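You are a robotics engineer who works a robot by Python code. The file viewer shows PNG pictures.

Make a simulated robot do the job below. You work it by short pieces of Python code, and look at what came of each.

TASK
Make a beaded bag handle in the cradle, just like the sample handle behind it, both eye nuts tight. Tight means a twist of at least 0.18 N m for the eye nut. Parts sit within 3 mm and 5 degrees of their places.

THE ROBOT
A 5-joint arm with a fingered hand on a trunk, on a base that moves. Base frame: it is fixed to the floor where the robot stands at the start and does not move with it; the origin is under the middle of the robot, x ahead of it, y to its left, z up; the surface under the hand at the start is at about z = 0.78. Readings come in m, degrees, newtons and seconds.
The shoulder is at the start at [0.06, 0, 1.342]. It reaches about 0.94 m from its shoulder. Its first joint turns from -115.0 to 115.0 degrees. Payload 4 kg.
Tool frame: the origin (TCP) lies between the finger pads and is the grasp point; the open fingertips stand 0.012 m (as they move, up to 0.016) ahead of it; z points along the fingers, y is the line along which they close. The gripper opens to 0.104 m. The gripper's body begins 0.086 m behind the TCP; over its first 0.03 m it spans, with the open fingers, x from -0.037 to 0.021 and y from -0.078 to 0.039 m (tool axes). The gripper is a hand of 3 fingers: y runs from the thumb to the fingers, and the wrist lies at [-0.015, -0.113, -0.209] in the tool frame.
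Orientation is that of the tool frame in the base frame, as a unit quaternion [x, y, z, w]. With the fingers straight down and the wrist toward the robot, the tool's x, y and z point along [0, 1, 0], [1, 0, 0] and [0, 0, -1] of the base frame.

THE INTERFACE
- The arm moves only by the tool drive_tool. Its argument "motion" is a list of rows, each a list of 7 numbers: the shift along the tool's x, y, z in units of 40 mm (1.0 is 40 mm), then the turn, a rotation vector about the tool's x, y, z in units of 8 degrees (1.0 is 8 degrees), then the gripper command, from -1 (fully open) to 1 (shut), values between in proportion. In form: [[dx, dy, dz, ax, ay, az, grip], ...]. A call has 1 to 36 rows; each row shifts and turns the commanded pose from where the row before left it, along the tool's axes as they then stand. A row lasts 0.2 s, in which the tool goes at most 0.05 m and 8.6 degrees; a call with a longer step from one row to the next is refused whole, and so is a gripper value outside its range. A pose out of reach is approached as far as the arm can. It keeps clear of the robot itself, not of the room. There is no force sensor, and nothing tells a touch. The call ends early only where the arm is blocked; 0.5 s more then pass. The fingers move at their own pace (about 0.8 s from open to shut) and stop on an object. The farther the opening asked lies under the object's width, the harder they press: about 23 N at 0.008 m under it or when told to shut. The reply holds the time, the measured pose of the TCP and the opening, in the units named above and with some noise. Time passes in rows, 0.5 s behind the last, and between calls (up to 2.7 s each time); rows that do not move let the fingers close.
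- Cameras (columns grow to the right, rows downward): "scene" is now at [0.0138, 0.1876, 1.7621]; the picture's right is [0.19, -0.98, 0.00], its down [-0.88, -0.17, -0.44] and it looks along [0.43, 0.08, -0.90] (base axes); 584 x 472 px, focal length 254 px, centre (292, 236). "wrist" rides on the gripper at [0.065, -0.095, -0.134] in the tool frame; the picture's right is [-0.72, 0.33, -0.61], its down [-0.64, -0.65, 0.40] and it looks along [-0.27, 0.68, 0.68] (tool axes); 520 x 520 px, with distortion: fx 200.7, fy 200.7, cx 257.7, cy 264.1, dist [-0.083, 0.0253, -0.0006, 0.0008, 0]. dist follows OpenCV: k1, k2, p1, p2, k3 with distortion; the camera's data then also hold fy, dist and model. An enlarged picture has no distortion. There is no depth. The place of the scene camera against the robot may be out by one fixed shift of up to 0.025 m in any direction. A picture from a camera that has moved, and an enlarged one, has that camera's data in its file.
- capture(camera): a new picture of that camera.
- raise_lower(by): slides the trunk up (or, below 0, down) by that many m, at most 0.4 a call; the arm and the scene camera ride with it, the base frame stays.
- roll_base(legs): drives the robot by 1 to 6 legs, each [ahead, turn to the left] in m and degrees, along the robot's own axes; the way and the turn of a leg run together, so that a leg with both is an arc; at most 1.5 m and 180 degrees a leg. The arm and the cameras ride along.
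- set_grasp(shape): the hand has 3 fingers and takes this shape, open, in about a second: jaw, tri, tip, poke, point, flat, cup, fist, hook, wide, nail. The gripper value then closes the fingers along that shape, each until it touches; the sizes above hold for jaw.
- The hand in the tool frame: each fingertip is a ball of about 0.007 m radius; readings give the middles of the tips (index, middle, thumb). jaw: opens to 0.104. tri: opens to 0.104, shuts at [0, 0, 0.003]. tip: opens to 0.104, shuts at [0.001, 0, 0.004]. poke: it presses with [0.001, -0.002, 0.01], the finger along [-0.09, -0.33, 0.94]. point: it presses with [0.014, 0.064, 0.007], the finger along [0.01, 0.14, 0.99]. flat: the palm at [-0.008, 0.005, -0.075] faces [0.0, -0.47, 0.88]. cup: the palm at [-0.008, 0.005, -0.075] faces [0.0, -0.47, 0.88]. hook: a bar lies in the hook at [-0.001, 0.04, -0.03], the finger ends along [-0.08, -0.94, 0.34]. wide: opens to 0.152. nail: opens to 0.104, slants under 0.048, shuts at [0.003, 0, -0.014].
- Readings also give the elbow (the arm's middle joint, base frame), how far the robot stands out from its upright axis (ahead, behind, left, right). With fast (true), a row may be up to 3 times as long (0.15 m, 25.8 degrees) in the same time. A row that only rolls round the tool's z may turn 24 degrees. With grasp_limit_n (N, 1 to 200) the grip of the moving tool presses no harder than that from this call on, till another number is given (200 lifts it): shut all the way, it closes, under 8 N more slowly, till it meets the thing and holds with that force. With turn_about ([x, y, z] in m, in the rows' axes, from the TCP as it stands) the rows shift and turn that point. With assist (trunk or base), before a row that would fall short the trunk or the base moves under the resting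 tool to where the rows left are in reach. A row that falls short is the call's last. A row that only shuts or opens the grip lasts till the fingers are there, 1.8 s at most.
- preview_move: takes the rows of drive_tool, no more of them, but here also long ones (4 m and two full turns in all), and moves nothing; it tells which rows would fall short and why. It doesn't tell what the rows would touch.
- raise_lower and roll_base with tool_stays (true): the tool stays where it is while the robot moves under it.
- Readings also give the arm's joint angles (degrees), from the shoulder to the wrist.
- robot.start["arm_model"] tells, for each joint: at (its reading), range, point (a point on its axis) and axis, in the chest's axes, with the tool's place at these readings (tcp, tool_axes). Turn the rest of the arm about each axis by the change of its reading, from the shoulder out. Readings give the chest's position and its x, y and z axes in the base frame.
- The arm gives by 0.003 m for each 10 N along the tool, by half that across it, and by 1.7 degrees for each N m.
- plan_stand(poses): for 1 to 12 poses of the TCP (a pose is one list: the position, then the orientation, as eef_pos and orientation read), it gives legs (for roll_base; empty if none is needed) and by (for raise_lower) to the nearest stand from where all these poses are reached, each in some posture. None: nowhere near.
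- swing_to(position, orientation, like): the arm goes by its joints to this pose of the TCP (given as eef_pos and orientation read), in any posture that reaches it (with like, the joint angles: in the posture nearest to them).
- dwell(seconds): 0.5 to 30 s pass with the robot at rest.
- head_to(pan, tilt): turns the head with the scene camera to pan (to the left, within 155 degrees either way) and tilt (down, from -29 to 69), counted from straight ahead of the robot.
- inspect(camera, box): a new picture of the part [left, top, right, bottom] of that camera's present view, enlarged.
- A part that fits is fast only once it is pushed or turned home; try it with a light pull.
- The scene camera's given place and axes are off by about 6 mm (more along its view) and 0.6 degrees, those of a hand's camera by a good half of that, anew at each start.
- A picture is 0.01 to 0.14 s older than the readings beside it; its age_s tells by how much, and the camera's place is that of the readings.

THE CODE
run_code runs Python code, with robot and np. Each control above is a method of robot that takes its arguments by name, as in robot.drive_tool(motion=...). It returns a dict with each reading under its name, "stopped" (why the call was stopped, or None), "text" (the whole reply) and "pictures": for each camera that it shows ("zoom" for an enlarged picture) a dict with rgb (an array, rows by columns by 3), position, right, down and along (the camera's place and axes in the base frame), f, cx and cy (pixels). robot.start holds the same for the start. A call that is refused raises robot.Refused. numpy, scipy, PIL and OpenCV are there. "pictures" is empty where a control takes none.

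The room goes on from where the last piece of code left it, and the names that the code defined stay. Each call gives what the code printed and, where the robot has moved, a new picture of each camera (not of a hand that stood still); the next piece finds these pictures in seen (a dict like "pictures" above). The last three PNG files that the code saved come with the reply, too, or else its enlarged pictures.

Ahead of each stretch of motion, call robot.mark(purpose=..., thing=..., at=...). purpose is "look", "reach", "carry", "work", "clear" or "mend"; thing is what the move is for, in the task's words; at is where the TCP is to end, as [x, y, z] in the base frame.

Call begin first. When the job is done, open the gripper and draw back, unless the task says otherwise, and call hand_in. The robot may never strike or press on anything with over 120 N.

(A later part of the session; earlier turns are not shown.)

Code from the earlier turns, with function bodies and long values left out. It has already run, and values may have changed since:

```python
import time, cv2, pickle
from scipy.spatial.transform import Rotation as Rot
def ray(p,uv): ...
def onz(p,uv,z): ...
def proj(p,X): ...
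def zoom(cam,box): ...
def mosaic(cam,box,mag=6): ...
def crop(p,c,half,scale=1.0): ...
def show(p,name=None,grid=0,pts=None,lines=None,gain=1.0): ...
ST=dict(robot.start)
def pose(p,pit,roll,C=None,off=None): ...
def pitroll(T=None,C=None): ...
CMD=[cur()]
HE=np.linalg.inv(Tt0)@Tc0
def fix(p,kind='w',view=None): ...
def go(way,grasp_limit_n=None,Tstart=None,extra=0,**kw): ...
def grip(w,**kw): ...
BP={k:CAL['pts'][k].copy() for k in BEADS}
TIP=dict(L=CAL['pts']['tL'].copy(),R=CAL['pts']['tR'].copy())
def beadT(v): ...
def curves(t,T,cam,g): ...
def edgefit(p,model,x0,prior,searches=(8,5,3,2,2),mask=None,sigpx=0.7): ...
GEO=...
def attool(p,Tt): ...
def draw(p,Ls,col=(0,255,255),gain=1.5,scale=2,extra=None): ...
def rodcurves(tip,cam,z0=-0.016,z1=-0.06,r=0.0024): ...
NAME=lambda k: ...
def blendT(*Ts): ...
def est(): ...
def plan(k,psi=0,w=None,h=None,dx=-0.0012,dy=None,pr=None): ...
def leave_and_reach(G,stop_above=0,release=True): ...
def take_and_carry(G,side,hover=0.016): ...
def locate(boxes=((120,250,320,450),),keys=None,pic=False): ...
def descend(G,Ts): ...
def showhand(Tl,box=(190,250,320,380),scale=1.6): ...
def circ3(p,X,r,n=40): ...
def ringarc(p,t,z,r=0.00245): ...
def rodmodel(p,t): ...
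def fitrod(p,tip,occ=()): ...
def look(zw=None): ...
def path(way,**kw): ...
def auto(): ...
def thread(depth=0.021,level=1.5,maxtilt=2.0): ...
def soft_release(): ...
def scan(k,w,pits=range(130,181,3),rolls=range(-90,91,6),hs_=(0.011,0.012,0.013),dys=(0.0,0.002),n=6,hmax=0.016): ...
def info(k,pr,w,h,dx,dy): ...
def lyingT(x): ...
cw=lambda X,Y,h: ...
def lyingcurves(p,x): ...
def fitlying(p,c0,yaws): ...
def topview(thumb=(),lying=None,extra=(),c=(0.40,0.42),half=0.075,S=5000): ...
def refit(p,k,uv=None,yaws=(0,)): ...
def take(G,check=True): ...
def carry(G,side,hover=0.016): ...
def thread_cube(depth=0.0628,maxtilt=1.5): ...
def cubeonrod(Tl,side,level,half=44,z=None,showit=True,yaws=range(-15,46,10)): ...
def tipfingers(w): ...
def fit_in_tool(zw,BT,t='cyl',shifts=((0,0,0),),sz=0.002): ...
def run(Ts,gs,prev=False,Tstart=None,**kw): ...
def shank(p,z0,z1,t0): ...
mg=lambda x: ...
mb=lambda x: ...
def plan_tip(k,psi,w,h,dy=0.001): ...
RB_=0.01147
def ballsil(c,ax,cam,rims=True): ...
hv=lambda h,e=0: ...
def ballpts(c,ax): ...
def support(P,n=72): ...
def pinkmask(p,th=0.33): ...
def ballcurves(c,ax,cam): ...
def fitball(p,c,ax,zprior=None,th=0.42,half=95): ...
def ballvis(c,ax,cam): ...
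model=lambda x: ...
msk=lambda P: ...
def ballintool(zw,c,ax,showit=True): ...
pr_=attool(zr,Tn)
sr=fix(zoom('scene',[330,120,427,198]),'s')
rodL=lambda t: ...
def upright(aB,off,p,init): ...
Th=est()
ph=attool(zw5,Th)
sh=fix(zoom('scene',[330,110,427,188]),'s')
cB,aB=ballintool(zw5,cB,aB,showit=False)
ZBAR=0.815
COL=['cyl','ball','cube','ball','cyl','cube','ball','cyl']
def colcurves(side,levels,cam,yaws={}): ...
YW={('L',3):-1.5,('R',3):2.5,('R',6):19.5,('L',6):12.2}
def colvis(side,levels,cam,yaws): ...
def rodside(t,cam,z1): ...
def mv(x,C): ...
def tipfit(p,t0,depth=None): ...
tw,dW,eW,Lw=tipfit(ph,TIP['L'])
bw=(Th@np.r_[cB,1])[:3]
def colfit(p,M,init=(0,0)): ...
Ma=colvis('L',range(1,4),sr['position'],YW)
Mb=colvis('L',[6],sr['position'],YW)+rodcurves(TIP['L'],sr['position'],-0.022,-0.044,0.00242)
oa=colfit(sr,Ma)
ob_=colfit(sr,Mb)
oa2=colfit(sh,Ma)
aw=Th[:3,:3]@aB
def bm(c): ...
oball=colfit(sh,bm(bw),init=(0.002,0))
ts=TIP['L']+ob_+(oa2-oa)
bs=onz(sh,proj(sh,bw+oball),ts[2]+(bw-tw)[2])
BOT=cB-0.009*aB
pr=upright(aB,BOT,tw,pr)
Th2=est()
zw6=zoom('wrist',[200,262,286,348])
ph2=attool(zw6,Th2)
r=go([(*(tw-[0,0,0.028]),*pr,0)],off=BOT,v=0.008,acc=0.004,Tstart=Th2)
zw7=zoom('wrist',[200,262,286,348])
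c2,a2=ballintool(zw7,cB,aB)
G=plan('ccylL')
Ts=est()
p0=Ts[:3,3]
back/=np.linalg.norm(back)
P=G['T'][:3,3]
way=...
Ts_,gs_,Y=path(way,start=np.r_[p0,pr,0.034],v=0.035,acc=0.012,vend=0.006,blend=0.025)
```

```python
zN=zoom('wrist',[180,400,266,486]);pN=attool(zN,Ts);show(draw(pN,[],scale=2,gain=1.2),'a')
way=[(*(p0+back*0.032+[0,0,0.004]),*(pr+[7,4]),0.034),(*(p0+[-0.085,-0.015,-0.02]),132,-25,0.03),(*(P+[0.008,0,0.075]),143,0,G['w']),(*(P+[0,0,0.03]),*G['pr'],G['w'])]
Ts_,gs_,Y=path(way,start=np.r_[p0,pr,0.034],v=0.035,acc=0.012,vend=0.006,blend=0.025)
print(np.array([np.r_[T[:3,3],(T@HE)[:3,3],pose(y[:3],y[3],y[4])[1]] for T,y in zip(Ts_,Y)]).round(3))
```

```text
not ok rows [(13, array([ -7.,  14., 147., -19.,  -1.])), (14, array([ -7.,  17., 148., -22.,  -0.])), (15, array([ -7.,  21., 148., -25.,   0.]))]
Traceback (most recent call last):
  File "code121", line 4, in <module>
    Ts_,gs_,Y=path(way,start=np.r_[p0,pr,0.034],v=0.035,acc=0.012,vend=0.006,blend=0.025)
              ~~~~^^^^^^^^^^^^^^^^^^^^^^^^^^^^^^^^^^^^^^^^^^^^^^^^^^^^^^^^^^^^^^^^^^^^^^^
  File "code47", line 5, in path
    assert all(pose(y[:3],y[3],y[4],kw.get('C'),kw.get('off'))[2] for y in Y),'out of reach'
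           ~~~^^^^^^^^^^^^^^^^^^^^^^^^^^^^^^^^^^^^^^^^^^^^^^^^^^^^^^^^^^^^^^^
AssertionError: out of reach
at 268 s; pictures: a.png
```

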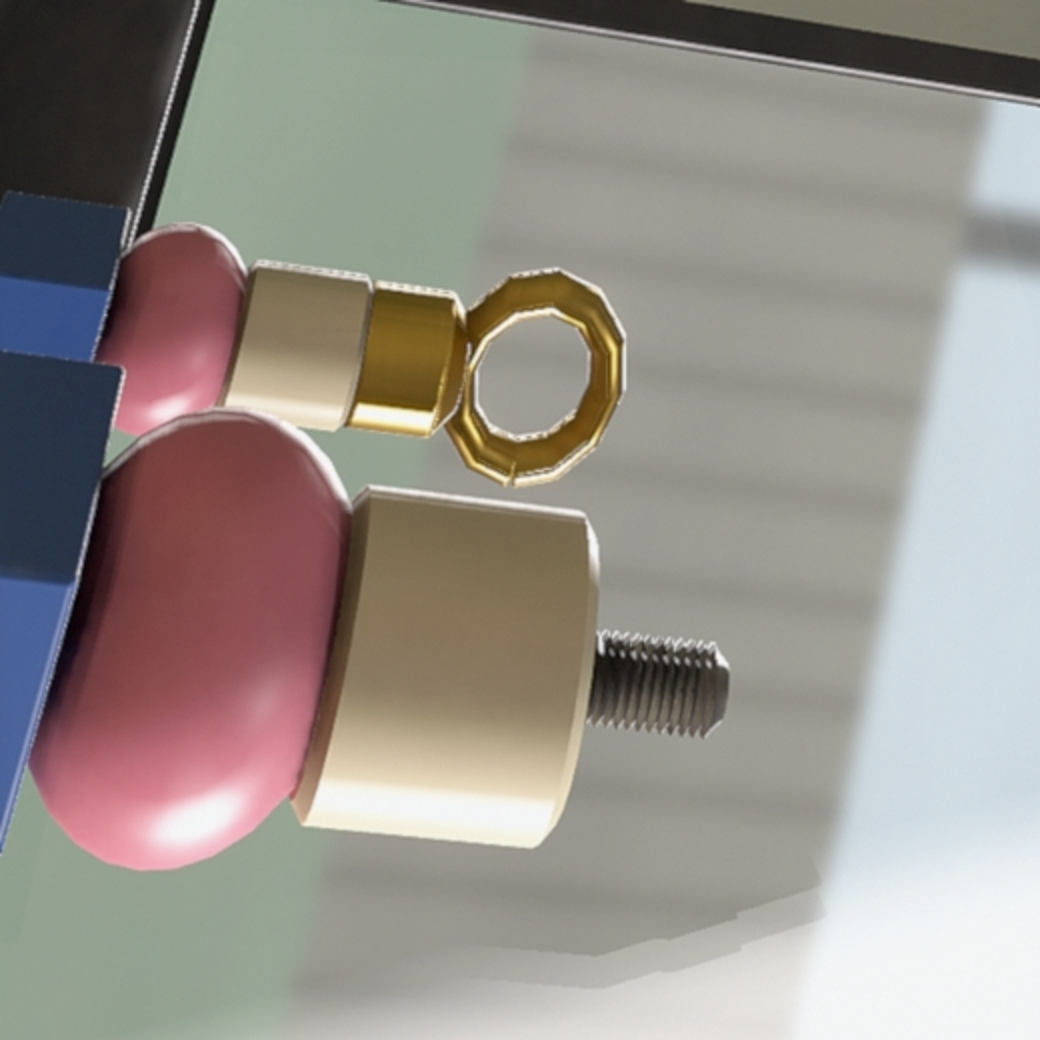

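```python
G=plan('ccylL',pr=(145,0));print(G['info']);P=G['T'][:3,3]
way=[(*(p0+back*0.032+[0,0,0.004]),*(pr+[7,4]),0.034),(*(p0+[-0.085,-0.015,-0.02]),132,-25,0.03),(*(P+[0.012,0.005,0.07]),145,0,G['w']),(*(P+[0,0,0.03]),*G['pr'],G['w'])]
Ts_,gs_,Y=path(way,start=np.r_[p0,pr,0.034],v=0.035,acc=0.012,vend=0.006,blend=0.025)
print(np.array([np.r_[T[:3,3],(T@HE)[:3,3],pose(y[:3],y[3],y[4])[1]] for T,y in zip(Ts_,Y)]).round(3))
robot.mark(purpose='clear',thing='pink ball bead',at=(p0+back*0.032).round(4).tolist());grip(0.034)
robot.mark(purpose='reach',thing=NAME('ccylL'),at=P.round(4).tolist())
r=go(way,v=0.035,acc=0.012,vend=0.006,blend=0.025,Tstart=Ts)
```

```text
ccylL pr [145.   0.] clear 55.2 (bcyl) own 3.0 pin 10.7 board 3.4
[[  0.507   0.512   0.951   0.339   0.469   0.922 -10.715  30.283 139.954 -70.397 -64.69 ]
 [  0.494   0.515   0.952   0.324   0.47    0.934 -11.509  26.901 141.78  -65.817 -62.921]
 [  0.479   0.516   0.953   0.308   0.472   0.949 -12.17   22.755 143.423 -59.117 -59.318]
 [  0.471   0.514   0.949   0.299   0.475   0.961 -11.965  20.047 143.8   -52.969 -54.169]
 [  0.463   0.51    0.946   0.292   0.478   0.972 -11.682  17.724 143.837 -46.915 -48.966]
 [  0.455   0.507   0.942   0.286   0.481   0.983 -11.372  15.721 143.625 -40.931 -43.762]
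 [  0.448   0.504   0.939   0.281   0.485   0.995 -11.038  14.051 143.2   -35.069 -38.558]
 [  0.44    0.501   0.936   0.279   0.489   1.006 -10.682  12.714 142.602 -29.366 -33.355]
 [  0.432   0.498   0.932   0.277   0.493   1.016 -10.305  11.708 141.879 -23.874 -28.147]
 [  0.422   0.494   0.924   0.275   0.495   1.021  -9.86   11.489 141.748 -20.088 -22.739]
 [  0.41    0.488   0.911   0.271   0.496   1.019  -9.316  12.168 142.535 -18.57  -17.051]
 [  0.397   0.482   0.898   0.267   0.497   1.016  -8.739  13.078 143.341 -17.321 -11.351]
 [  0.385   0.477   0.885   0.265   0.497   1.012  -8.161  14.131 144.086 -16.295  -5.919]
 [  0.376   0.472   0.873   0.264   0.497   1.007  -7.697  15.366 144.744 -16.004  -1.72 ]
 [  0.369   0.469   0.858   0.26    0.496   0.994  -7.514  17.789 145.524 -18.399  -0.164]
 [  0.364   0.467   0.844   0.256   0.494   0.98   -7.487  20.463 146.127 -21.594  -0.008]
 [  0.362   0.466   0.834   0.253   0.493   0.971  -7.479  22.282 146.441 -23.723  -0.001]
 [  0.36    0.465   0.831   0.252   0.492   0.967  -7.477  23.037 146.551 -24.588   0.   ]]
t 268.7 open 0.0343 [[0.007, 0.0238, 0.0039], [-0.0112, 0.0236, 0.0036], [-0.0009, -0.025, 0.0025]] [0.5132, 0.5108, 0.9496]
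t 272.7 pos [0.3594 0.4659 0.8306] err mm [-1.   0.5 -0.1] deg [-0.1   0.38  0.06] open 0.0258
   cam-cmd mm [ 0.4 -0.1  1.8] deg [0.   0.33 0.14] 18 rows
at 273 s; pictures: scene, wrist
```

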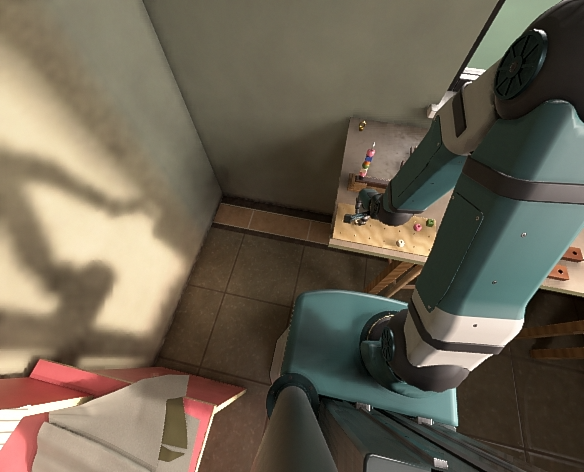

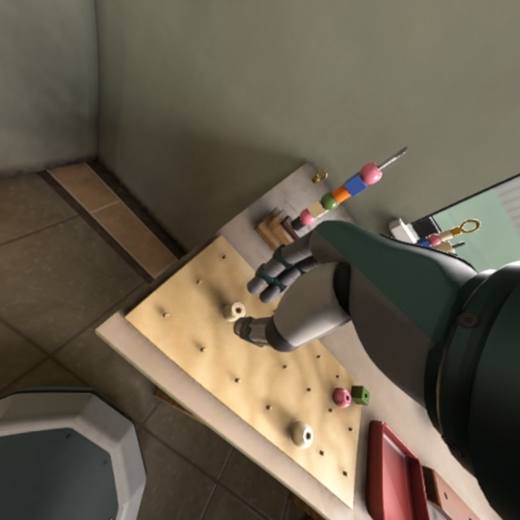

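```python
Tl=locate(boxes=((200,270,380,450),));z=attool(zoom('wrist',[192,268,278,354]),Tl);refit(z,'ccylL')
show(draw(z,curves('cyl',beadT(np.r_[BP['ccylL'],0,0,0]),z['position'],GEO['cyl']),scale=1.5),'a')
zn1=attool(zoom('wrist',[290,150,376,236]),Tl);show(draw(zn1,[],scale=2),'b')
sn1=fix(zoom('scene',[320,100,417,178]),'s');show(draw(sn1,[],scale=2),'c')
NV=[('nut1',pr_),('nut1',sr),('nut1',zn1),('nut1',sn1)]
```

```text
located from ['ccylL', 'cball', 'crack', 'gcube'] corr mm [ 1.  -0.9 -0.7] deg [-0.3   0.07  0.  ] worst 2.6
ccylL fit 0.84 moved [ 0.1 -0.1] yaw 0.0
at 273 s; pictures: a.png, b.png, c.png
```

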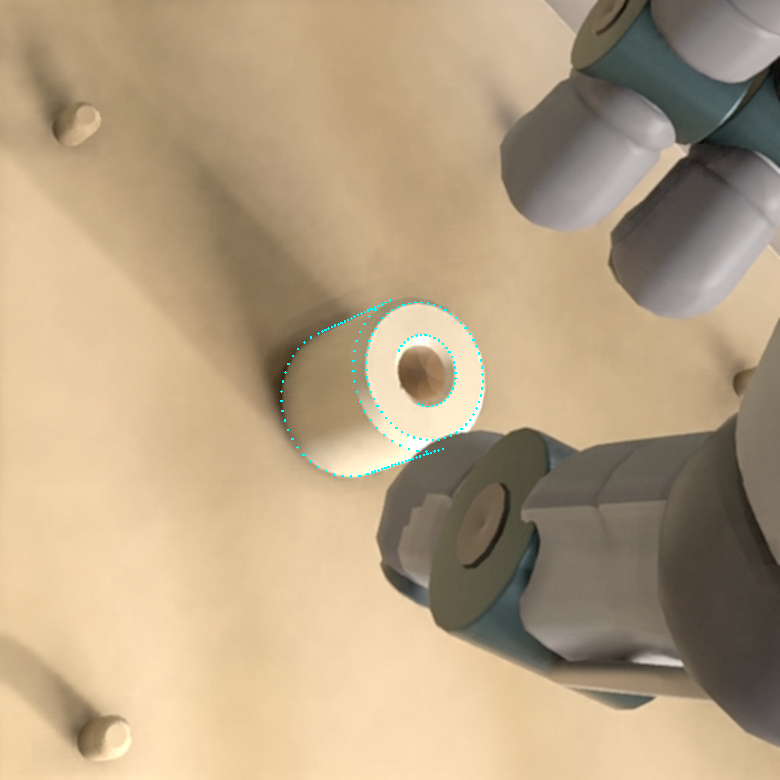

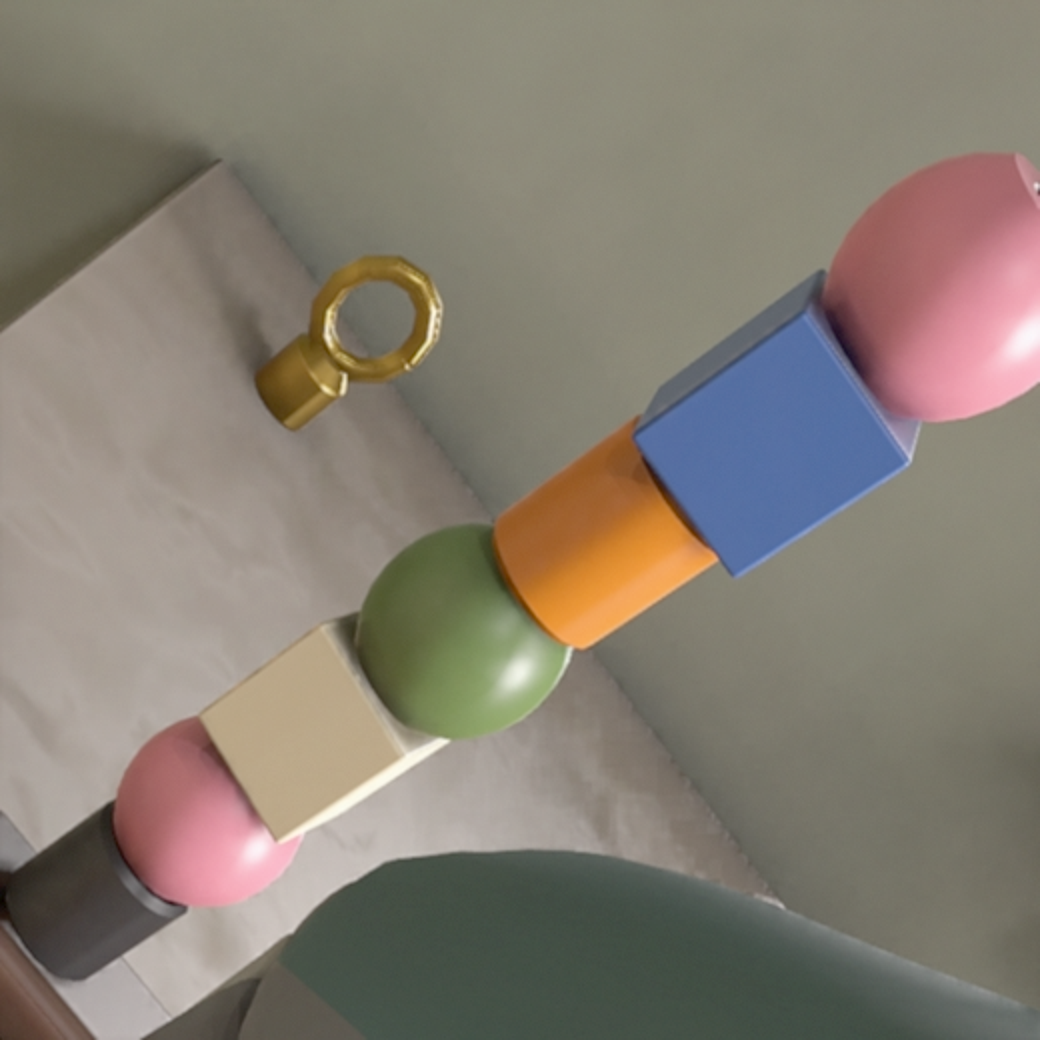

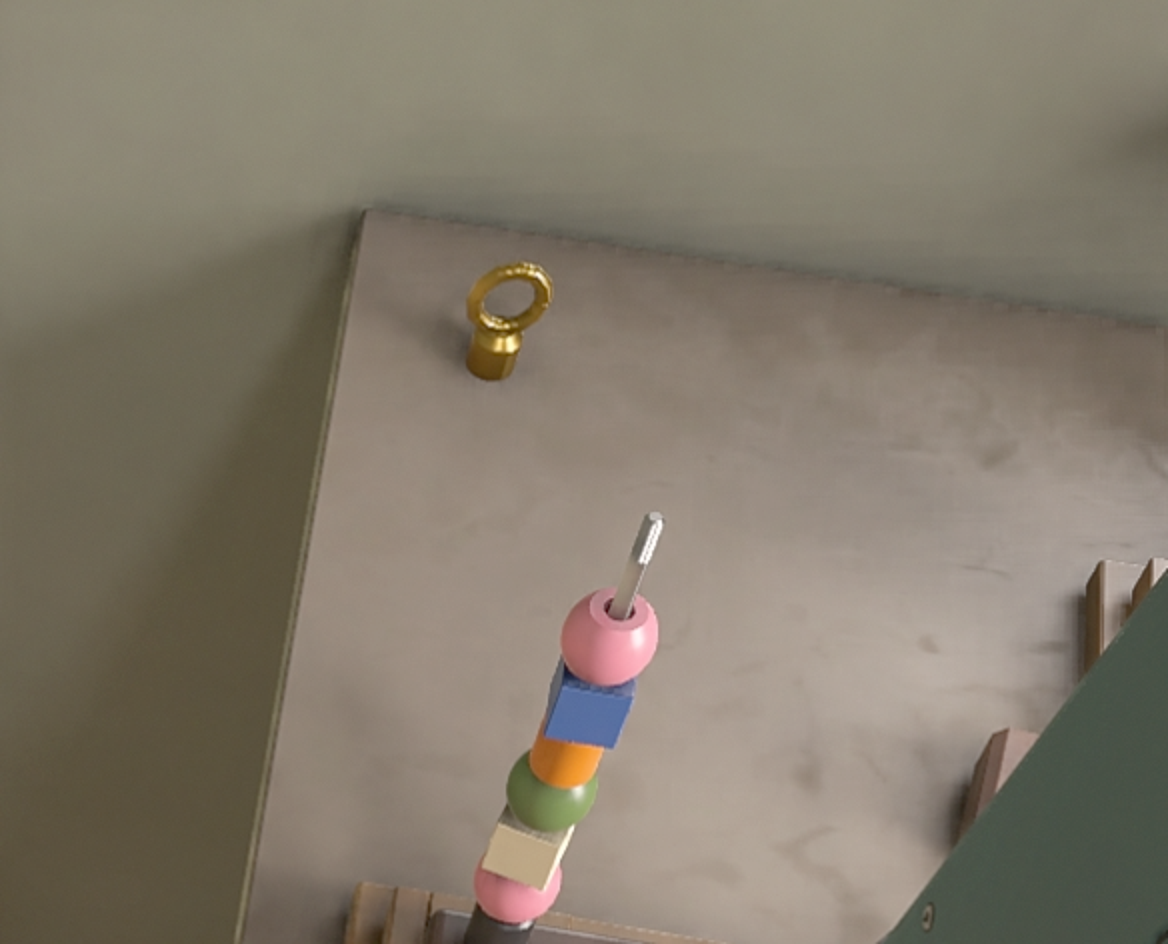

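```python
G=plan('ccylL',pr=(145,0));r=descend(G,Tl)
if take(G): carry(G,'L')
```

```text
t 274.3 pos [0.3588 0.4659 0.8009] err mm [-1.7  0.7  0.2] deg [ 0.18  0.18 -0.17] open 0.0258
   cam-cmd mm [0.4 1.  2.1] deg [ 0.4   0.06 -0.23] 6 rows
t 275.4 open 0.0119 [[0.0054, 0.0129, 0.0043], [-0.0103, 0.0108, 0.004], [-0.001, -0.0129, 0.0029]] [0.3588, 0.4658, 0.8009]
grip ok True
t 278.3 pos [0.5121 0.5101 1.0003] err mm [-1.9 -0.2  0.2] deg [ 0.25  0.1  -0.2 ] open 0.0099
   cam-cmd mm [-0.4 -0.4  1.7] deg [ 0.28 -0.05 -0.26] 12 rows
[[0.0054, 0.0129, 0.0043], [-0.0113, 0.01, 0.0022], [0.0, -0.0122, 0.0026]]
fit 0.7 top-pred [-0.   1.1 -0.8] tilt,yaw [-5.4  2.   0. ] bottom in tool [-1.6  2.1 16.2] | rod 0.88 [0.  1.4 0. ]
at 278 s; pictures: scene, wrist, v134.png
```

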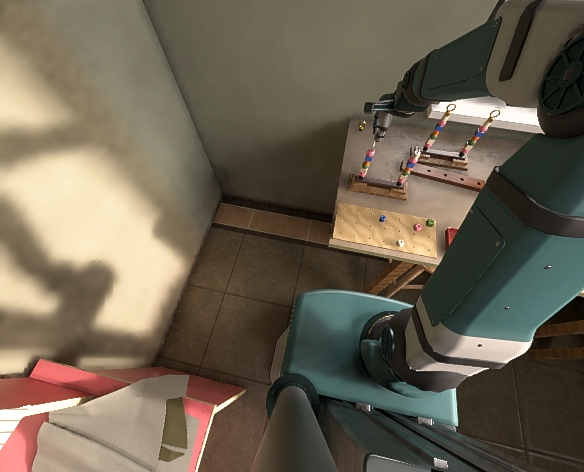

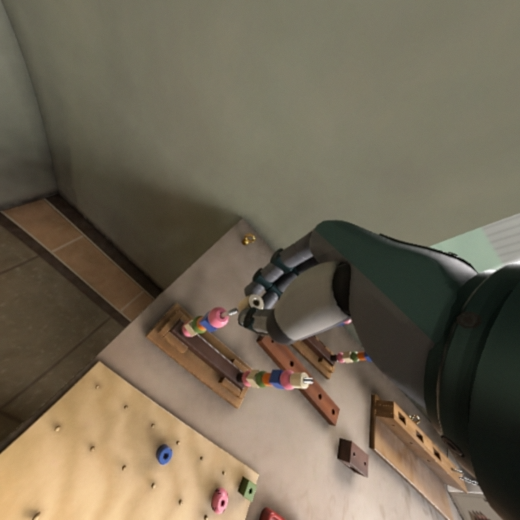

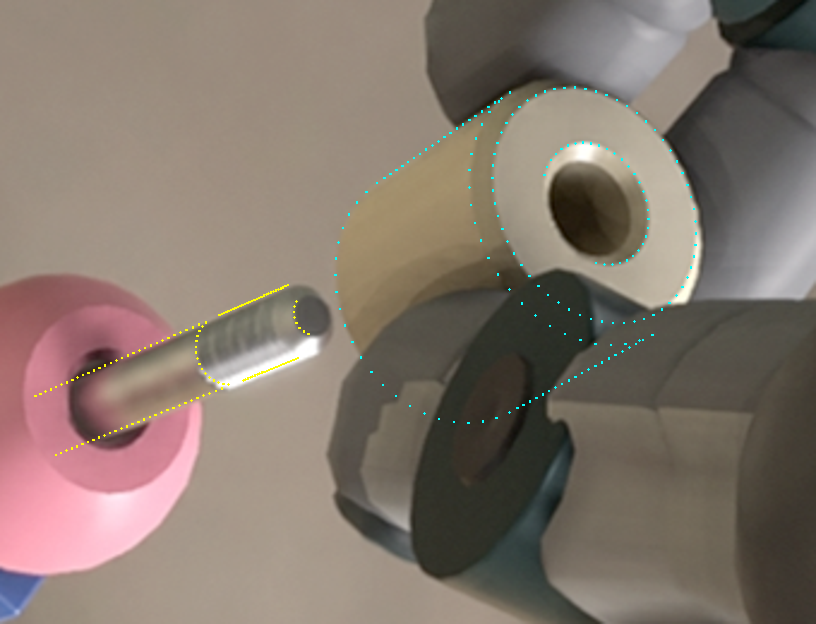

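```python
print('threaded',thread(depth=0.0255))
```

```text
tilt 5.7 pr [144.9   0.2] -> [141.    7.2] tilt 0.0 yaw err -20.1
t 280.6 pos [0.5133 0.5104 0.9583] err mm [-0.8 -0.6 -1.7] deg [ 0.24  0.19 -0.21] open 0.0093
   cam-cmd mm [ 1.2 -0.8  0.4] deg [ 0.22 -0.   -0.22] 10 rows
after: fit 0.69 moved mm [ 0.1 -0.4 -0.2] deg [ 1.   0.8 -0. ] yaw -6.1
threaded True
at 281 s; pictures: scene, wrist, v135.png
```

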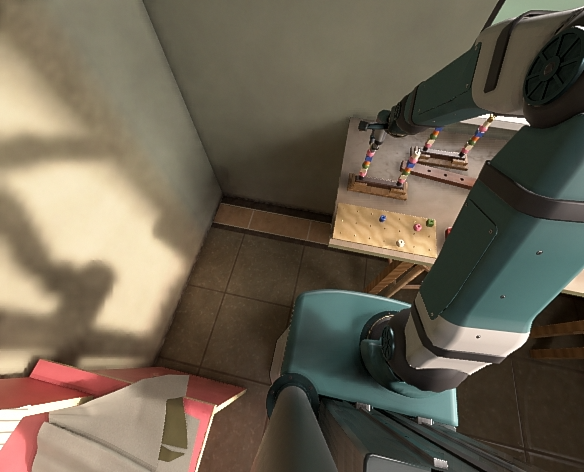

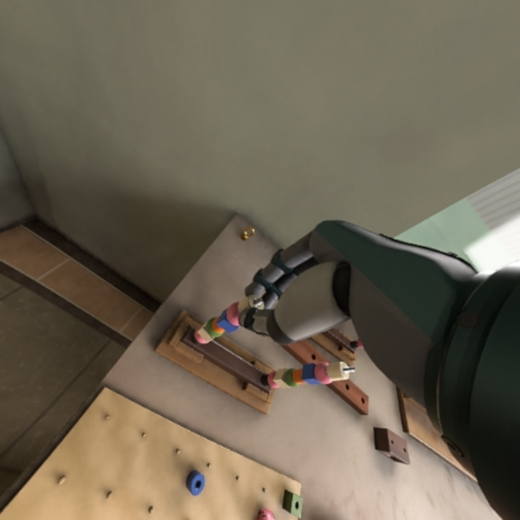

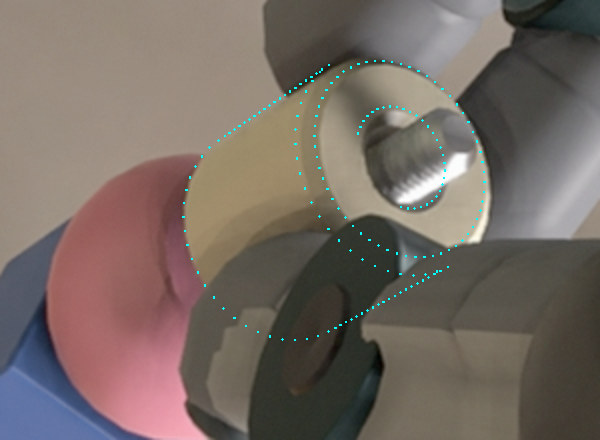

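```python
def cubevis(x,cam,top=False):
    """side-face edges only"""
    T=beadT(x);o=(np.linalg.inv(T)@np.r_[cam,1])[:3];a=0.00888;H=0.0178;K=[np.array(k)*a for k in[(1,1,0),(-1,1,0),(-1,-1,0),(1,-1,0)]];dn=np.array([0,0,-H]);C=[]
    seg=lambda a,b,n=14:np.array(a)+np.linspace(0.08,0.92,n)[:,None]*(np.array(b)-np.array(a))
    vis=[((K[i]+K[(i+1)%4])/2/a)@(o-(K[i]+K[(i+1)%4])/2)>0 for i in range(4)] if cubevis.vis is None else cubevis.vis
    cubevis.last=vis
    for i in range(4):
        if vis[i]: C+=[seg(K[i],K[(i+1)%4]),seg(K[i]+dn,K[(i+1)%4]+dn)]
        if vis[i] or vis[i-1]: C.append(seg(K[i],K[i]+dn))
    return [c@T[:3,:3].T+T[:3,3] for c in C]
cubevis.vis=None
def cubeyaw(p,side,level,y0,off=(0,0,0),mask=None,dys=(-6,0,6),sp=0.002,lab=''):
    base=np.r_[TIP[side][:2],ZBAR+0.018*level]+off;best=None;r_,d_=np.array(p['right']),np.array(p['down'])
    for dy in dys:
        for sh in((0,0),(1,0),(-1,0),(0,1),(0,-1)):
            x0=np.r_[base+0.0012*(sh[0]*r_+sh[1]*d_),0,0,np.radians(y0+dy)];cubevis.vis=None;cubevis(x0,p['position']);cubevis.vis=cubevis.last
            x,q_=edgefit(p,lambda x:cubevis(x,p['position']),x0,lambda x:np.r_[(x[:3]-base)/sp,x[3:5]/0.004,(x[5]-x0[5])/0.3],searches=(6,4,2,2),mask=mask)
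            if best is None or q_>best[1]: best=(x,q_)
    cubevis.vis=None;x,q_=best;print(lab,side,level,'fit',round(q_,2),'off',((x[:3]-base+off)*1e3).round(1),'yaw',np.degrees(x[5]).round(1))
    u=proj(p,x[:3]-[0,0,0.009]);hw=np.linalg.norm(proj(p,x[:3]-[0,0,0.009]+r_*0.022)-u)
    return x,draw(crop(p,u,hw,150/hw),cubevis(x,p['position']),scale=1,gain=1.3)[:299,:299]
Tn=est();ims=[]
zR=attool(zoom('wrist',[258,335,344,421]),Tn);sR=fix(zoom('scene',[345,120,442,198]),'s')
for lab,p,ks in[('zn1',zn1,[('L',3),('L',6)]),('sn1',sn1,[('L',3),('L',6)]),('zR',zR,[('R',3),('R',6)]),('sR',sR,[('R',3),('R',6)])]:
    for k in ks: ims.append(cubeyaw(p,*k,YW[k],lab=lab)[1])
show(np.vstack([np.hstack(ims[:4]),np.hstack(ims[4:])]),'a')
```

```text
zn1 L 3 fit 0.8 off [-4.   0.5 -0.1] yaw 2.5
zn1 L 6 fit 0.67 off [ 3.9 -0.8 -0.8] yaw 4.9
sn1 L 3 fit 0.87 off [ 0.6  0.8 -0.2] yaw 2.4
sn1 L 6 fit 0.92 off [ 0.2 -1.  -0.6] yaw 13.2
zR R 3 fit 0.87 off [-0.1  0.2 -1.9] yaw 2.3
zR R 6 fit 0.95 off [ 0.1  0.8 -2.3] yaw 19.6
sR R 3 fit 0.88 off [-0.4 -0.7  0.1] yaw 2.8
sR R 6 fit 0.92 off [ 0.3  0.2 -0.6] yaw 19.9
at 281 s; pictures: a.png
```

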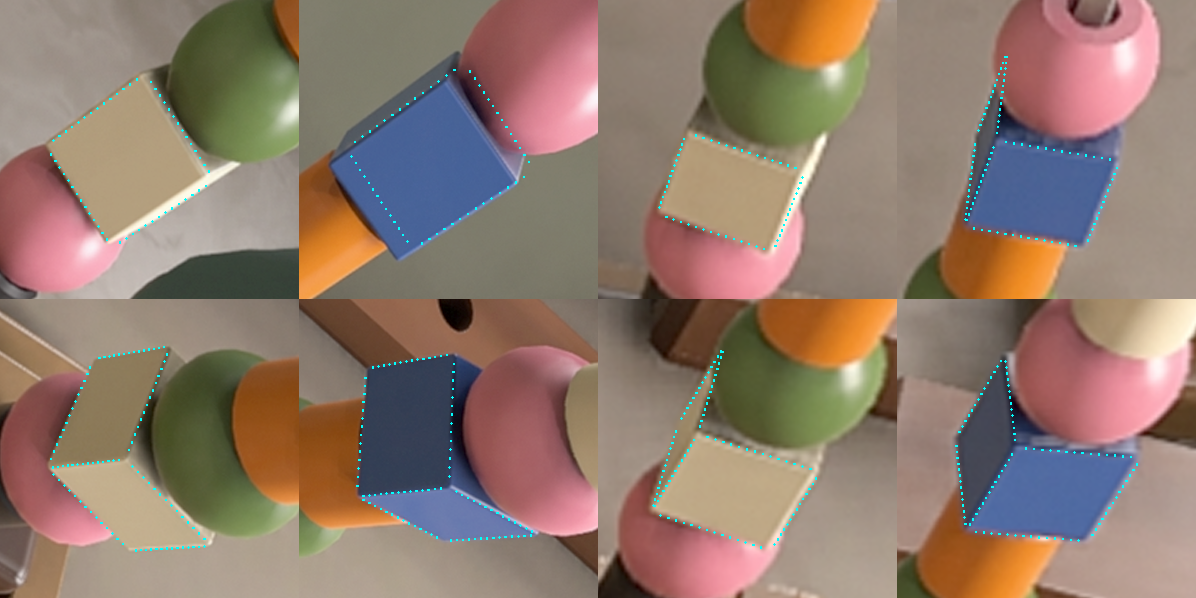

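```python
FY=14.1;FN=hv(np.radians(FY),0);FS=hv(np.radians(FY+90),0)
def fpt(side,level,n,s,yaw=FY): return np.r_[TIP[side][:2],ZBAR+0.018*level-0.009]+hv(np.radians(yaw),0)*n+hv(np.radians(yaw+90),0)*s
WP=0.010;IDX=np.array([0.006,WP/2+0.007,0.004]);MID=np.array([-0.011,WP/2+0.007,0.004]);PP=(104,0)
def handballs(w):
    P=[]
    for x in(0.006,-0.011): P+=[(x,w/2+0.007,0.004,0.007),(x,w/2+0.012,-0.009,0.008),(x,w/2*0.9+0.016,-0.018,0.009),(x,w/2*0.75+0.024,-0.035,0.009),(x,w/2*0.5+0.031,-0.055,0.01),(x,0.03,-0.08,0.013)]
    P+=[(0,-w/2-0.008,0.003,0.007),(0,-w/2-0.014,-0.012,0.009),(0,-w/2*0.7-0.024,-0.035,0.011),(0,-w/2*0.4-0.03,-0.06,0.016),(-0.008,-0.02,-0.1,0.03),(0.065,-0.095,-0.134,0.025)]
    return np.array(P)
def colclear(T,w,top=0.9705,skip=()):
    H=handballs(w);H=np.delete(H,skip,0);P=H[:,:3]@T[:3,:3].T+T[:3,3];out=[]
    for s in 'LR':
        for l in range(1,9):
            c=np.r_[TIP[s][:2],ZBAR+0.018*l-0.009];d=P-c
            if COL[l-1]=='ball': out.append(np.linalg.norm(d,axis=1)-RB_-H[:,3])
            else: out.append(np.hypot(np.maximum(np.hypot(d[:,0],d[:,1])-(0.0127 if COL[l-1]=='cube' else 0.0085),0),np.maximum(abs(d[:,2])-0.009,0))-H[:,3])
        d=P-TIP[s];out.append(np.hypot(np.maximum(np.hypot(d[:,0],d[:,1])-0.0025,0),np.maximum(d[:,2],0))-H[:,3])
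    return np.min(out)
Ts=est();p0=(Ts@np.r_[IDX,1])[:3];pr0=pitroll(Ts);tg=fpt('L',3,-0.0235,-0.002)
way=[(p0[0],p0[1],0.990,*pr0,0.026),(*(p0-FN*0.06)[:2],0.990,138,4,0.018),(*(p0-FN*0.07)[:2],0.90,114,0,WP),(*(tg-FN*0.015+[0,0,0.003]),*PP,WP),(*tg,*PP,WP)]
Ts_,gs_,Y=path(way,start=np.r_[p0,pr0,0.026],off=IDX,v=0.03,acc=0.011,vend=0.005,blend=0.016)
print(np.array([np.r_[T[:3,3],colclear(T,y[5])*1e3,pose(y[:3],y[3],y[4],off=IDX)[1]] for T,y in zip(Ts_,Y)]).round(3))
```

```text
[[  0.514   0.511   0.966   4.851  -5.424  17.71  118.523   4.783   7.294]
 [  0.514   0.511   0.981  11.918  -5.427  16.031 117.927   7.047   7.281]
 [  0.502   0.508   0.993  13.984  -5.593  12.871 120.268   7.232   6.59 ]
 [  0.475   0.501   0.993  23.996  -5.989   8.669 126.544   3.761   5.068]
 [  0.456   0.496   0.985  37.414  -6.313   6.305 132.667  -2.885   3.709]
 [  0.453   0.495   0.962  34.477  -6.411   8.895 138.193 -16.875   2.702]
 [  0.451   0.494   0.938  35.009  -6.502  13.672 142.588 -32.017   1.707]
 [  0.449   0.493   0.915  36.653  -6.594  20.598 145.536 -47.818   0.72 ]
 [  0.45    0.492   0.894  37.217  -6.473  28.51  146.235 -61.669   0.054]
 [  0.459   0.491   0.877  30.324  -5.895  35.94  144.563 -71.777   0.   ]
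 [  0.468   0.49    0.864  21.079  -5.436  41.457 142.497 -78.42    0.   ]
 [  0.476   0.491   0.858  12.94   -5.201  43.866 140.651 -80.258   0.   ]
 [  0.483   0.492   0.856   6.535  -5.108  44.523 139.429 -79.915   0.   ]
 [  0.485   0.493   0.856   3.885  -5.076  44.713 138.939 -79.652   0.   ]]
at 281 s; pictures: none, as the robot has not moved
```

```python
robot.mark(purpose='clear',thing=NAME('ccylL'),at=(Ts[:3,3]+[0,0,0.03]).round(4).tolist());grip(0.026)
robot.mark(purpose='reach',thing='cream cube bead on the left rod',at=Ts_[-1][:3,3].round(4).tolist())
r=go(way,off=IDX,v=0.03,acc=0.011,vend=0.005,blend=0.016,Tstart=Ts);print(r['fingertips'])
Tp=est();zp=zoom('wrist',[212,250,298,336]);pp=attool(zp,Tp)
def sphere(c,r_,cam,n=50):
    d=cam-c;D=np.linalg.norm(d);d=d/D;e1=np.cross(d,[0.1,0.2,0.97]);e1/=np.linalg.norm(e1);e2=np.cross(d,e1);a=np.linspace(0,2*np.pi,n);return c+d*r_**2/D+r_*np.sqrt(1-(r_/D)**2)*(np.outer(np.cos(a),e1)+np.outer(np.sin(a),e2))
tips=lambda T:[(T@np.r_[f,1])[:3] for f in ST['fingertips']]
show(draw(pp,colvis('L',range(1,6),pp['position'],YW),extra=[sphere(c,0.007,pp['position']) for c in tips(Tp)],scale=1.8),'a')
sp=fix(zoom('scene',[325,135,422,213]),'s');show(draw(sp,[],extra=[sphere(c,0.007,sp['position']) for c in tips(Tp)],scale=1.8),'b')
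```

```text
t 281.8 open 0.0271 [[0.0061, 0.0206, 0.0042], [-0.0103, 0.0201, 0.0041], [0.001, -0.0205, 0.0037]] [0.5133, 0.5104, 0.9584]
t 285.1 pos [0.485  0.4923 0.8548] err mm [-0.2 -0.4 -0.8] deg [-0.09 -0.07 -0.08] open 0.0109
   cam-cmd mm [-0.7 -1.  -0.2] deg [-0.04 -0.05  0.07] 14 rows
[[0.0058, 0.0118, 0.0047], [-0.0108, 0.0123, 0.0038], [-0.0002, -0.0118, 0.0014]]
at 285 s; pictures: scene, wrist, a.png, b.png
```

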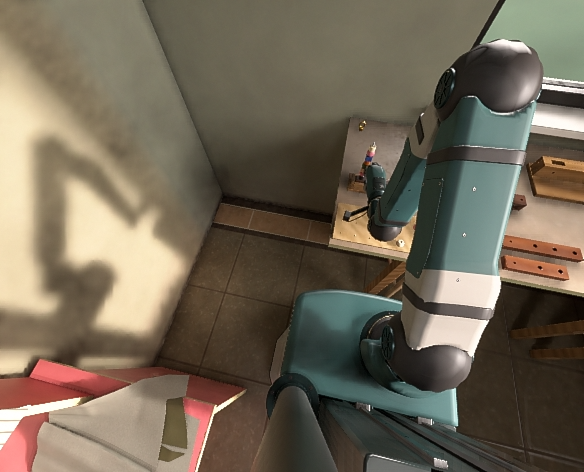

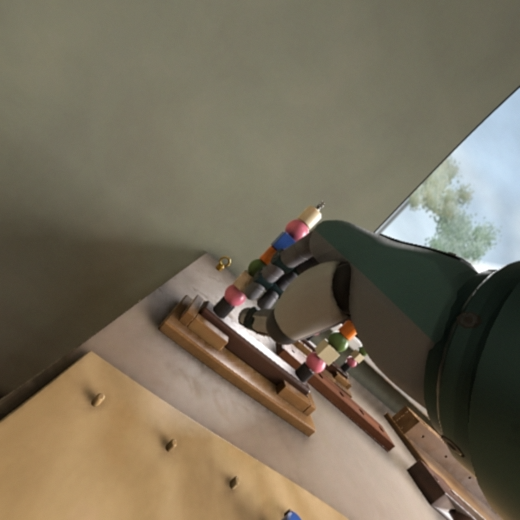

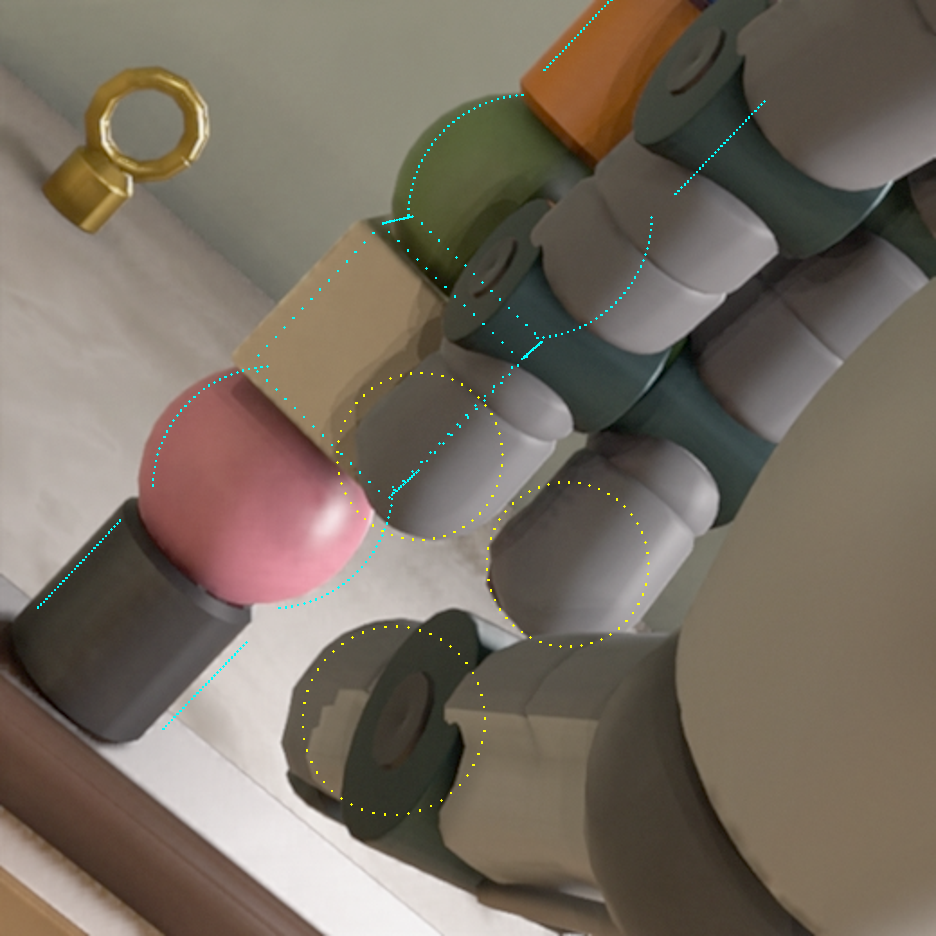

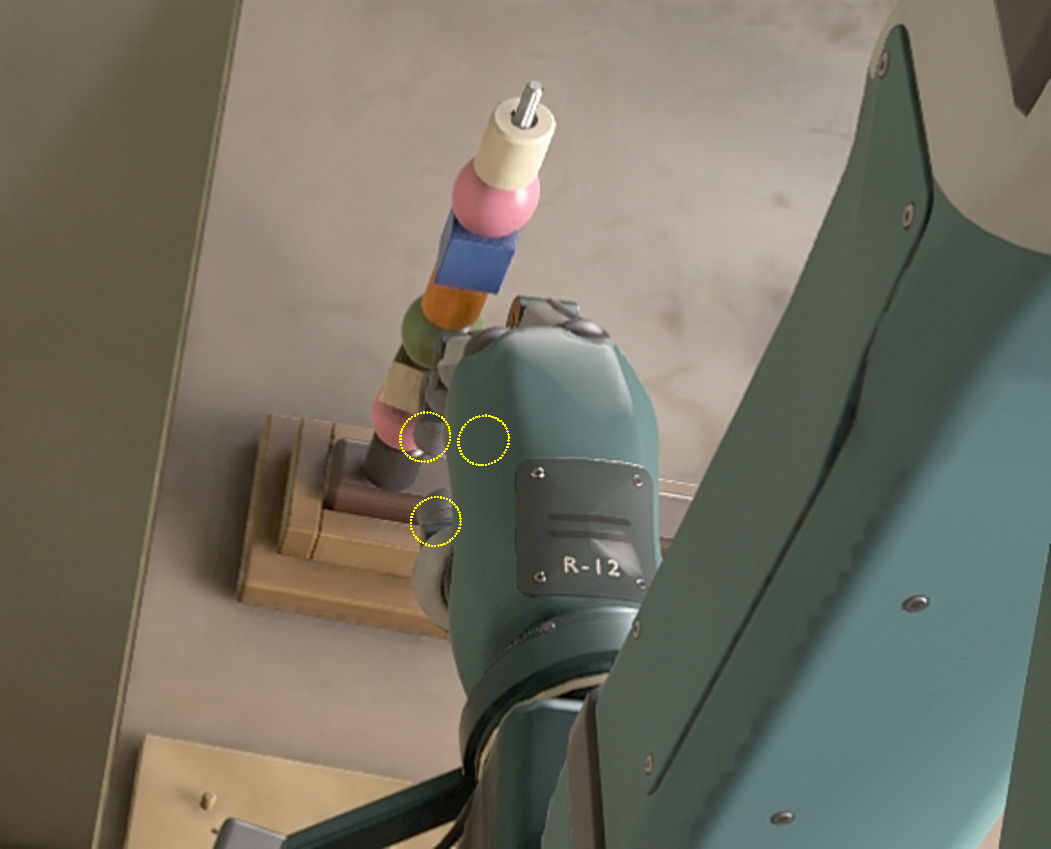

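```python
def handmask(p,T,w,grow=0.002):
    H=handballs(w)[:-1];H=np.vstack([H,(H[:-1]+H[1:])[[0,1,2,3,4,6,7,8,9,10,12,13,14,15]]/2,[(0,0.0,-0.07,0.03),(0,-0.04,-0.05,0.022)]]);P=H[:,:3]@T[:3,:3].T+T[:3,3]
    m=np.ones(p['rgb'].shape[:2],np.uint8)
    for c,r_ in zip(P,H[:,3]):
        if (c-p['position'])@np.array(p['along'])>r_+grow+0.004: cv2.fillConvexPoly(m,np.clip(proj(p,sphere(c,r_+grow,np.array(p['position']))),-5000,5000).round().astype(np.int32),0)
    return lambda Q:m[np.clip(Q[:,1].astype(int),0,m.shape[0]-1),np.clip(Q[:,0].astype(int),0,m.shape[1]-1)]*((Q[:,0]>2)&(Q[:,1]>2)&(Q[:,0]<m.shape[1]-2)&(Q[:,1]<m.shape[0]-2))
def colonly(side,levels,cam): return colvis(side,[l for l in levels if COL[l-1]!='cube'],cam,YW)
def posefit(pic,T,w,init=(0,0.0015,0),LL=range(1,9),RL=range(1,6),piv_=None,showit=True):
    p=attool(pic,T);cam=p['position'];M0=colonly('L',LL,cam)+colonly('R',RL,cam);pv=fpt('L',3,0,0) if piv_ is None else piv_
    mvv=lambda x,C:[(c-pv)@Rot.from_rotvec(x[3:6]).as_matrix().T+pv+x[:3] for c in C];msk=handmask(p,T,w);best=None
    for dn in(-0.0015,0,0.0015):
        x,q_=edgefit(p,lambda x:mvv(x,M0),np.r_[np.array(init)+FN*dn,0,0,0],lambda x:np.r_[(x[:3]-init)/0.002,x[3:]/0.004],searches=(6,4,3,2,2),mask=msk);print('  n,s,z mm',(np.array([x[:3]@FN,x[:3]@FS,x[2]])*1e3).round(2),np.degrees(x[3:]).round(2),round(q_,2))
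        if best is None or q_>best[1]: best=(x,q_)
    x=best[0];D=np.eye(4);D[:3,:3]=Rot.from_rotvec(x[3:]).as_matrix();D[:3,3]=pv+x[:3]-D[:3,:3]@pv
    if showit: show(draw(p,[c[msk(proj(p,c))>0] for c in mvv(x,M0) if (msk(proj(p,c))>0).sum()>1],scale=1.2,gain=1.3))
    return np.linalg.inv(D)@T
mz2=mosaic('wrist',[205,195,365,385],mag=4);Tq=posefit(mz2,Tp,WP)
f=(Tq@np.r_[IDX,1])[:3]-fpt('L',3,0,0);print('index from rod n,s,z',np.array([f@FN,f@FS,f[2]])*1e3)
```

```text
n,s,z mm [ 0.16  1.   -0.76] [ 0.17 -0.01 -0.44] 0.36
  n,s,z mm [ 0.17  1.   -0.75] [ 0.17 -0.01 -0.44] 0.36
  n,s,z mm [ 1.12  0.81 -1.  ] [ 0.19  0.04 -0.01] 0.37
index from rod n,s,z [-25.0471  -2.9322   0.9278]
at 285 s; pictures: v139.png
```

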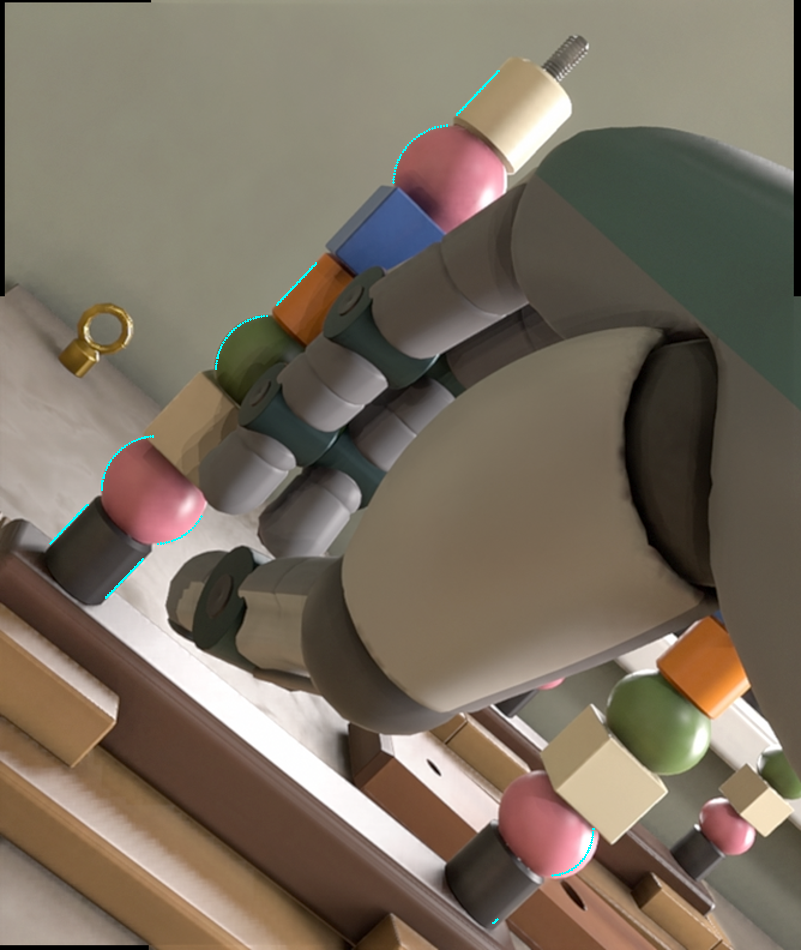

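```python
HPOLY=[np.array([(244,291),(248,282),(255,279),(254,270),(262,262),(272,262),(272,251),(280,243),(288,243),(310,231),(322,221),(340,220),(420,240),(470,262),(520,260),(520,520),(480,500),(440,440),(400,390),(365,350),(350,323),(295,345),(282,347),(268,335),(250,333),(238,324),(237,314),(245,307),(256,308),(258,300),(250,301)],float)]
W0=robot.capture(camera='wrist')['pictures']['wrist']
def handmask(p,T,w,grow=0):
    wi=attool(W0,T);m=np.ones(p['rgb'].shape[:2],np.uint8);Pp=HPOLY[0];Pp=np.vstack([np.linspace(a,b,6,endpoint=False) for a,b in zip(Pp,np.roll(Pp,-1,0))])
    X=np.array([sum(ray(wi,u)[i]*(1,0.2)[i] for i in(0,1)) for u in Pp]);cv2.fillPoly(m,[np.clip(proj(p,X),-9000,9000).round().astype(np.int32)],0);m=cv2.erode(m,np.ones((5,5),np.uint8))
    return lambda Q:m[np.clip(Q[:,1].astype(int),0,m.shape[0]-1),np.clip(Q[:,0].astype(int),0,m.shape[1]-1)]*((Q[:,0]>2)&(Q[:,1]>2)&(Q[:,0]<m.shape[1]-2)&(Q[:,1]<m.shape[0]-2))
Tq=posefit(mz2,Tp,WP)
f=(Tq@np.r_[IDX,1])[:3]-fpt('L',3,0,0);print('index from rod n,s,z',np.array([f@FN,f@FS,f[2]])*1e3)
x,im=cubeyaw(attool(zp,Tq),'L',3,1,mask=handmask(attool(zp,Tq),Tq,WP),sp=0.0005);x,im2=cubeyaw(attool(mz2,Tq),'R',3,2,sp=0.0005);show(np.hstack([im,im2]),'b')
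```

```text
n,s,z mm [ 0.18  0.99 -0.65] [ 0.14 -0.19 -0.52] 0.61
  n,s,z mm [ 0.2   0.99 -0.65] [ 0.14 -0.19 -0.53] 0.64
  n,s,z mm [ 1.51  0.74 -1.03] [ 0.2  -0.15  0.19] 0.49
index from rod n,s,z [-24.0978  -3.3228   0.6628]
 L 3 fit 0.59 off [-0.1  0.5 -0.3] yaw -2.7
 R 3 fit 0.78 off [0.1 0.3 0.2] yaw 3.2
at 285 s; pictures: v140.png, b.png
```

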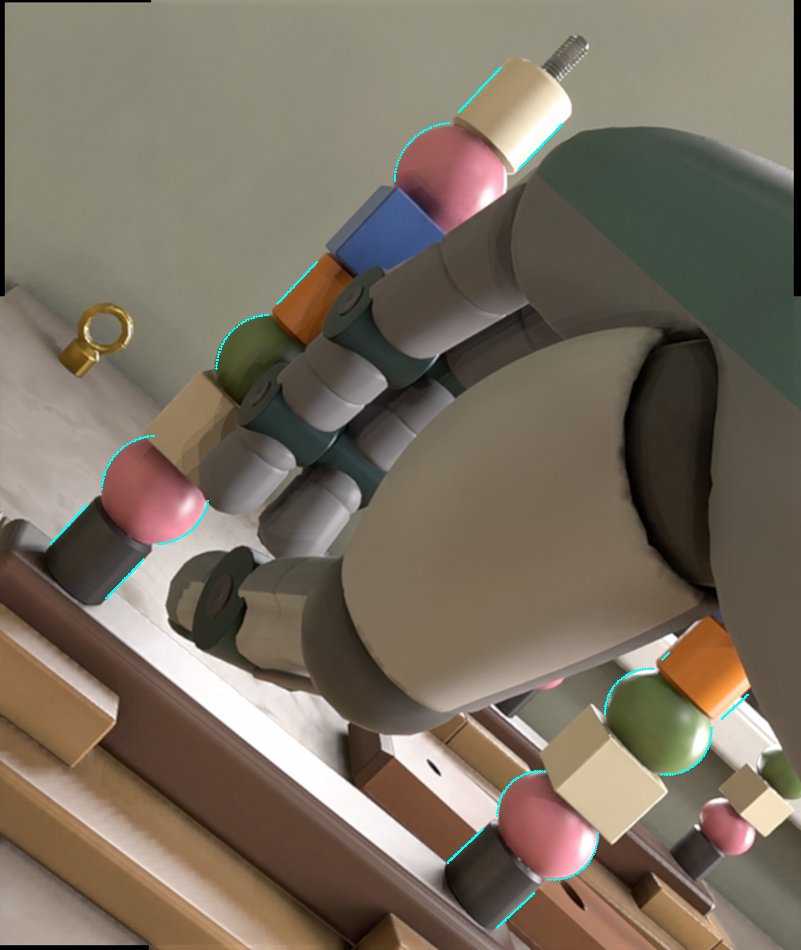

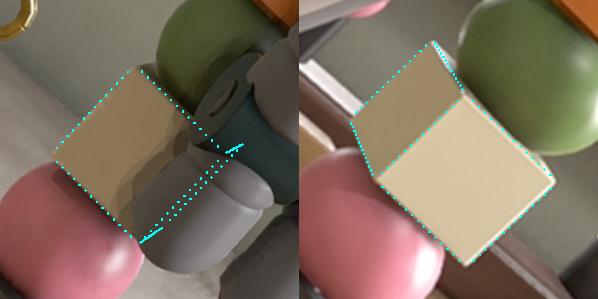

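```python
robot.mark(purpose='work',thing='cream cube bead on the left rod: turn it square',at=pose(fpt('L',3,-0.0162,-0.0078),*PP,off=IDX)[0][:3,3].round(4).tolist())
r=go([(*fpt('L',3,-0.0188,-0.0052),*PP,WP),(*fpt('L',3,-0.0162,-0.0078),*PP,WP)],off=IDX,v=0.0022,acc=0.0015,blend=0.001,Tstart=Tq)
def after(side,level,y0,box=(212,250,298,336),Tt=None):
    Tt=CMD[0] if Tt is None else Tt;z=zoom('wrist',box);p=attool(z,Tt);msk=handmask(p,Tt,WP)
    lv=[l for l in range(max(1,level-2),min(8,level+2)+1) if l!=level];M=colonly(side,lv,p['position']);r_,d_=np.array(p['right']),np.array(p['down'])
    x,q_=edgefit(p,lambda x:[c+r_*x[0]+d_*x[1] for c in M],[0,0],lambda x:x/0.003,searches=(7,4,2,2),mask=msk);o=r_*x[0]+d_*x[1];print('column shows off n,s,z',(np.array([o@FN,o@FS,o[2]])*1e3).round(2))
    x,im=cubeyaw(p,side,level,y0,off=o,mask=msk,sp=0.0005,dys=(-8,-4,0,4));show(draw(crop(p,proj(p,x[:3]-[0,0,0.009]),130),cubevis(x,p['position']),scale=3,gain=1.4));return x,z
x,za_=after('L',3,10)
```

```text
t 286.8 pos [0.4946 0.4893 0.8533] err mm [ 1.1  0.3 -2.3] deg [ 0.52 -0.09 -0.11] open 0.0107
   cam-cmd mm [ 0.  -0.5 -0.4] deg [ 0.63 -0.28 -0.06] 6 rows
column shows off n,s,z [0.18 0.75 0.34]
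 L 3 fit 0.69 off [0.2 1.4 0.3] yaw 18.7
at 287 s; pictures: scene, wrist, v142.png
```

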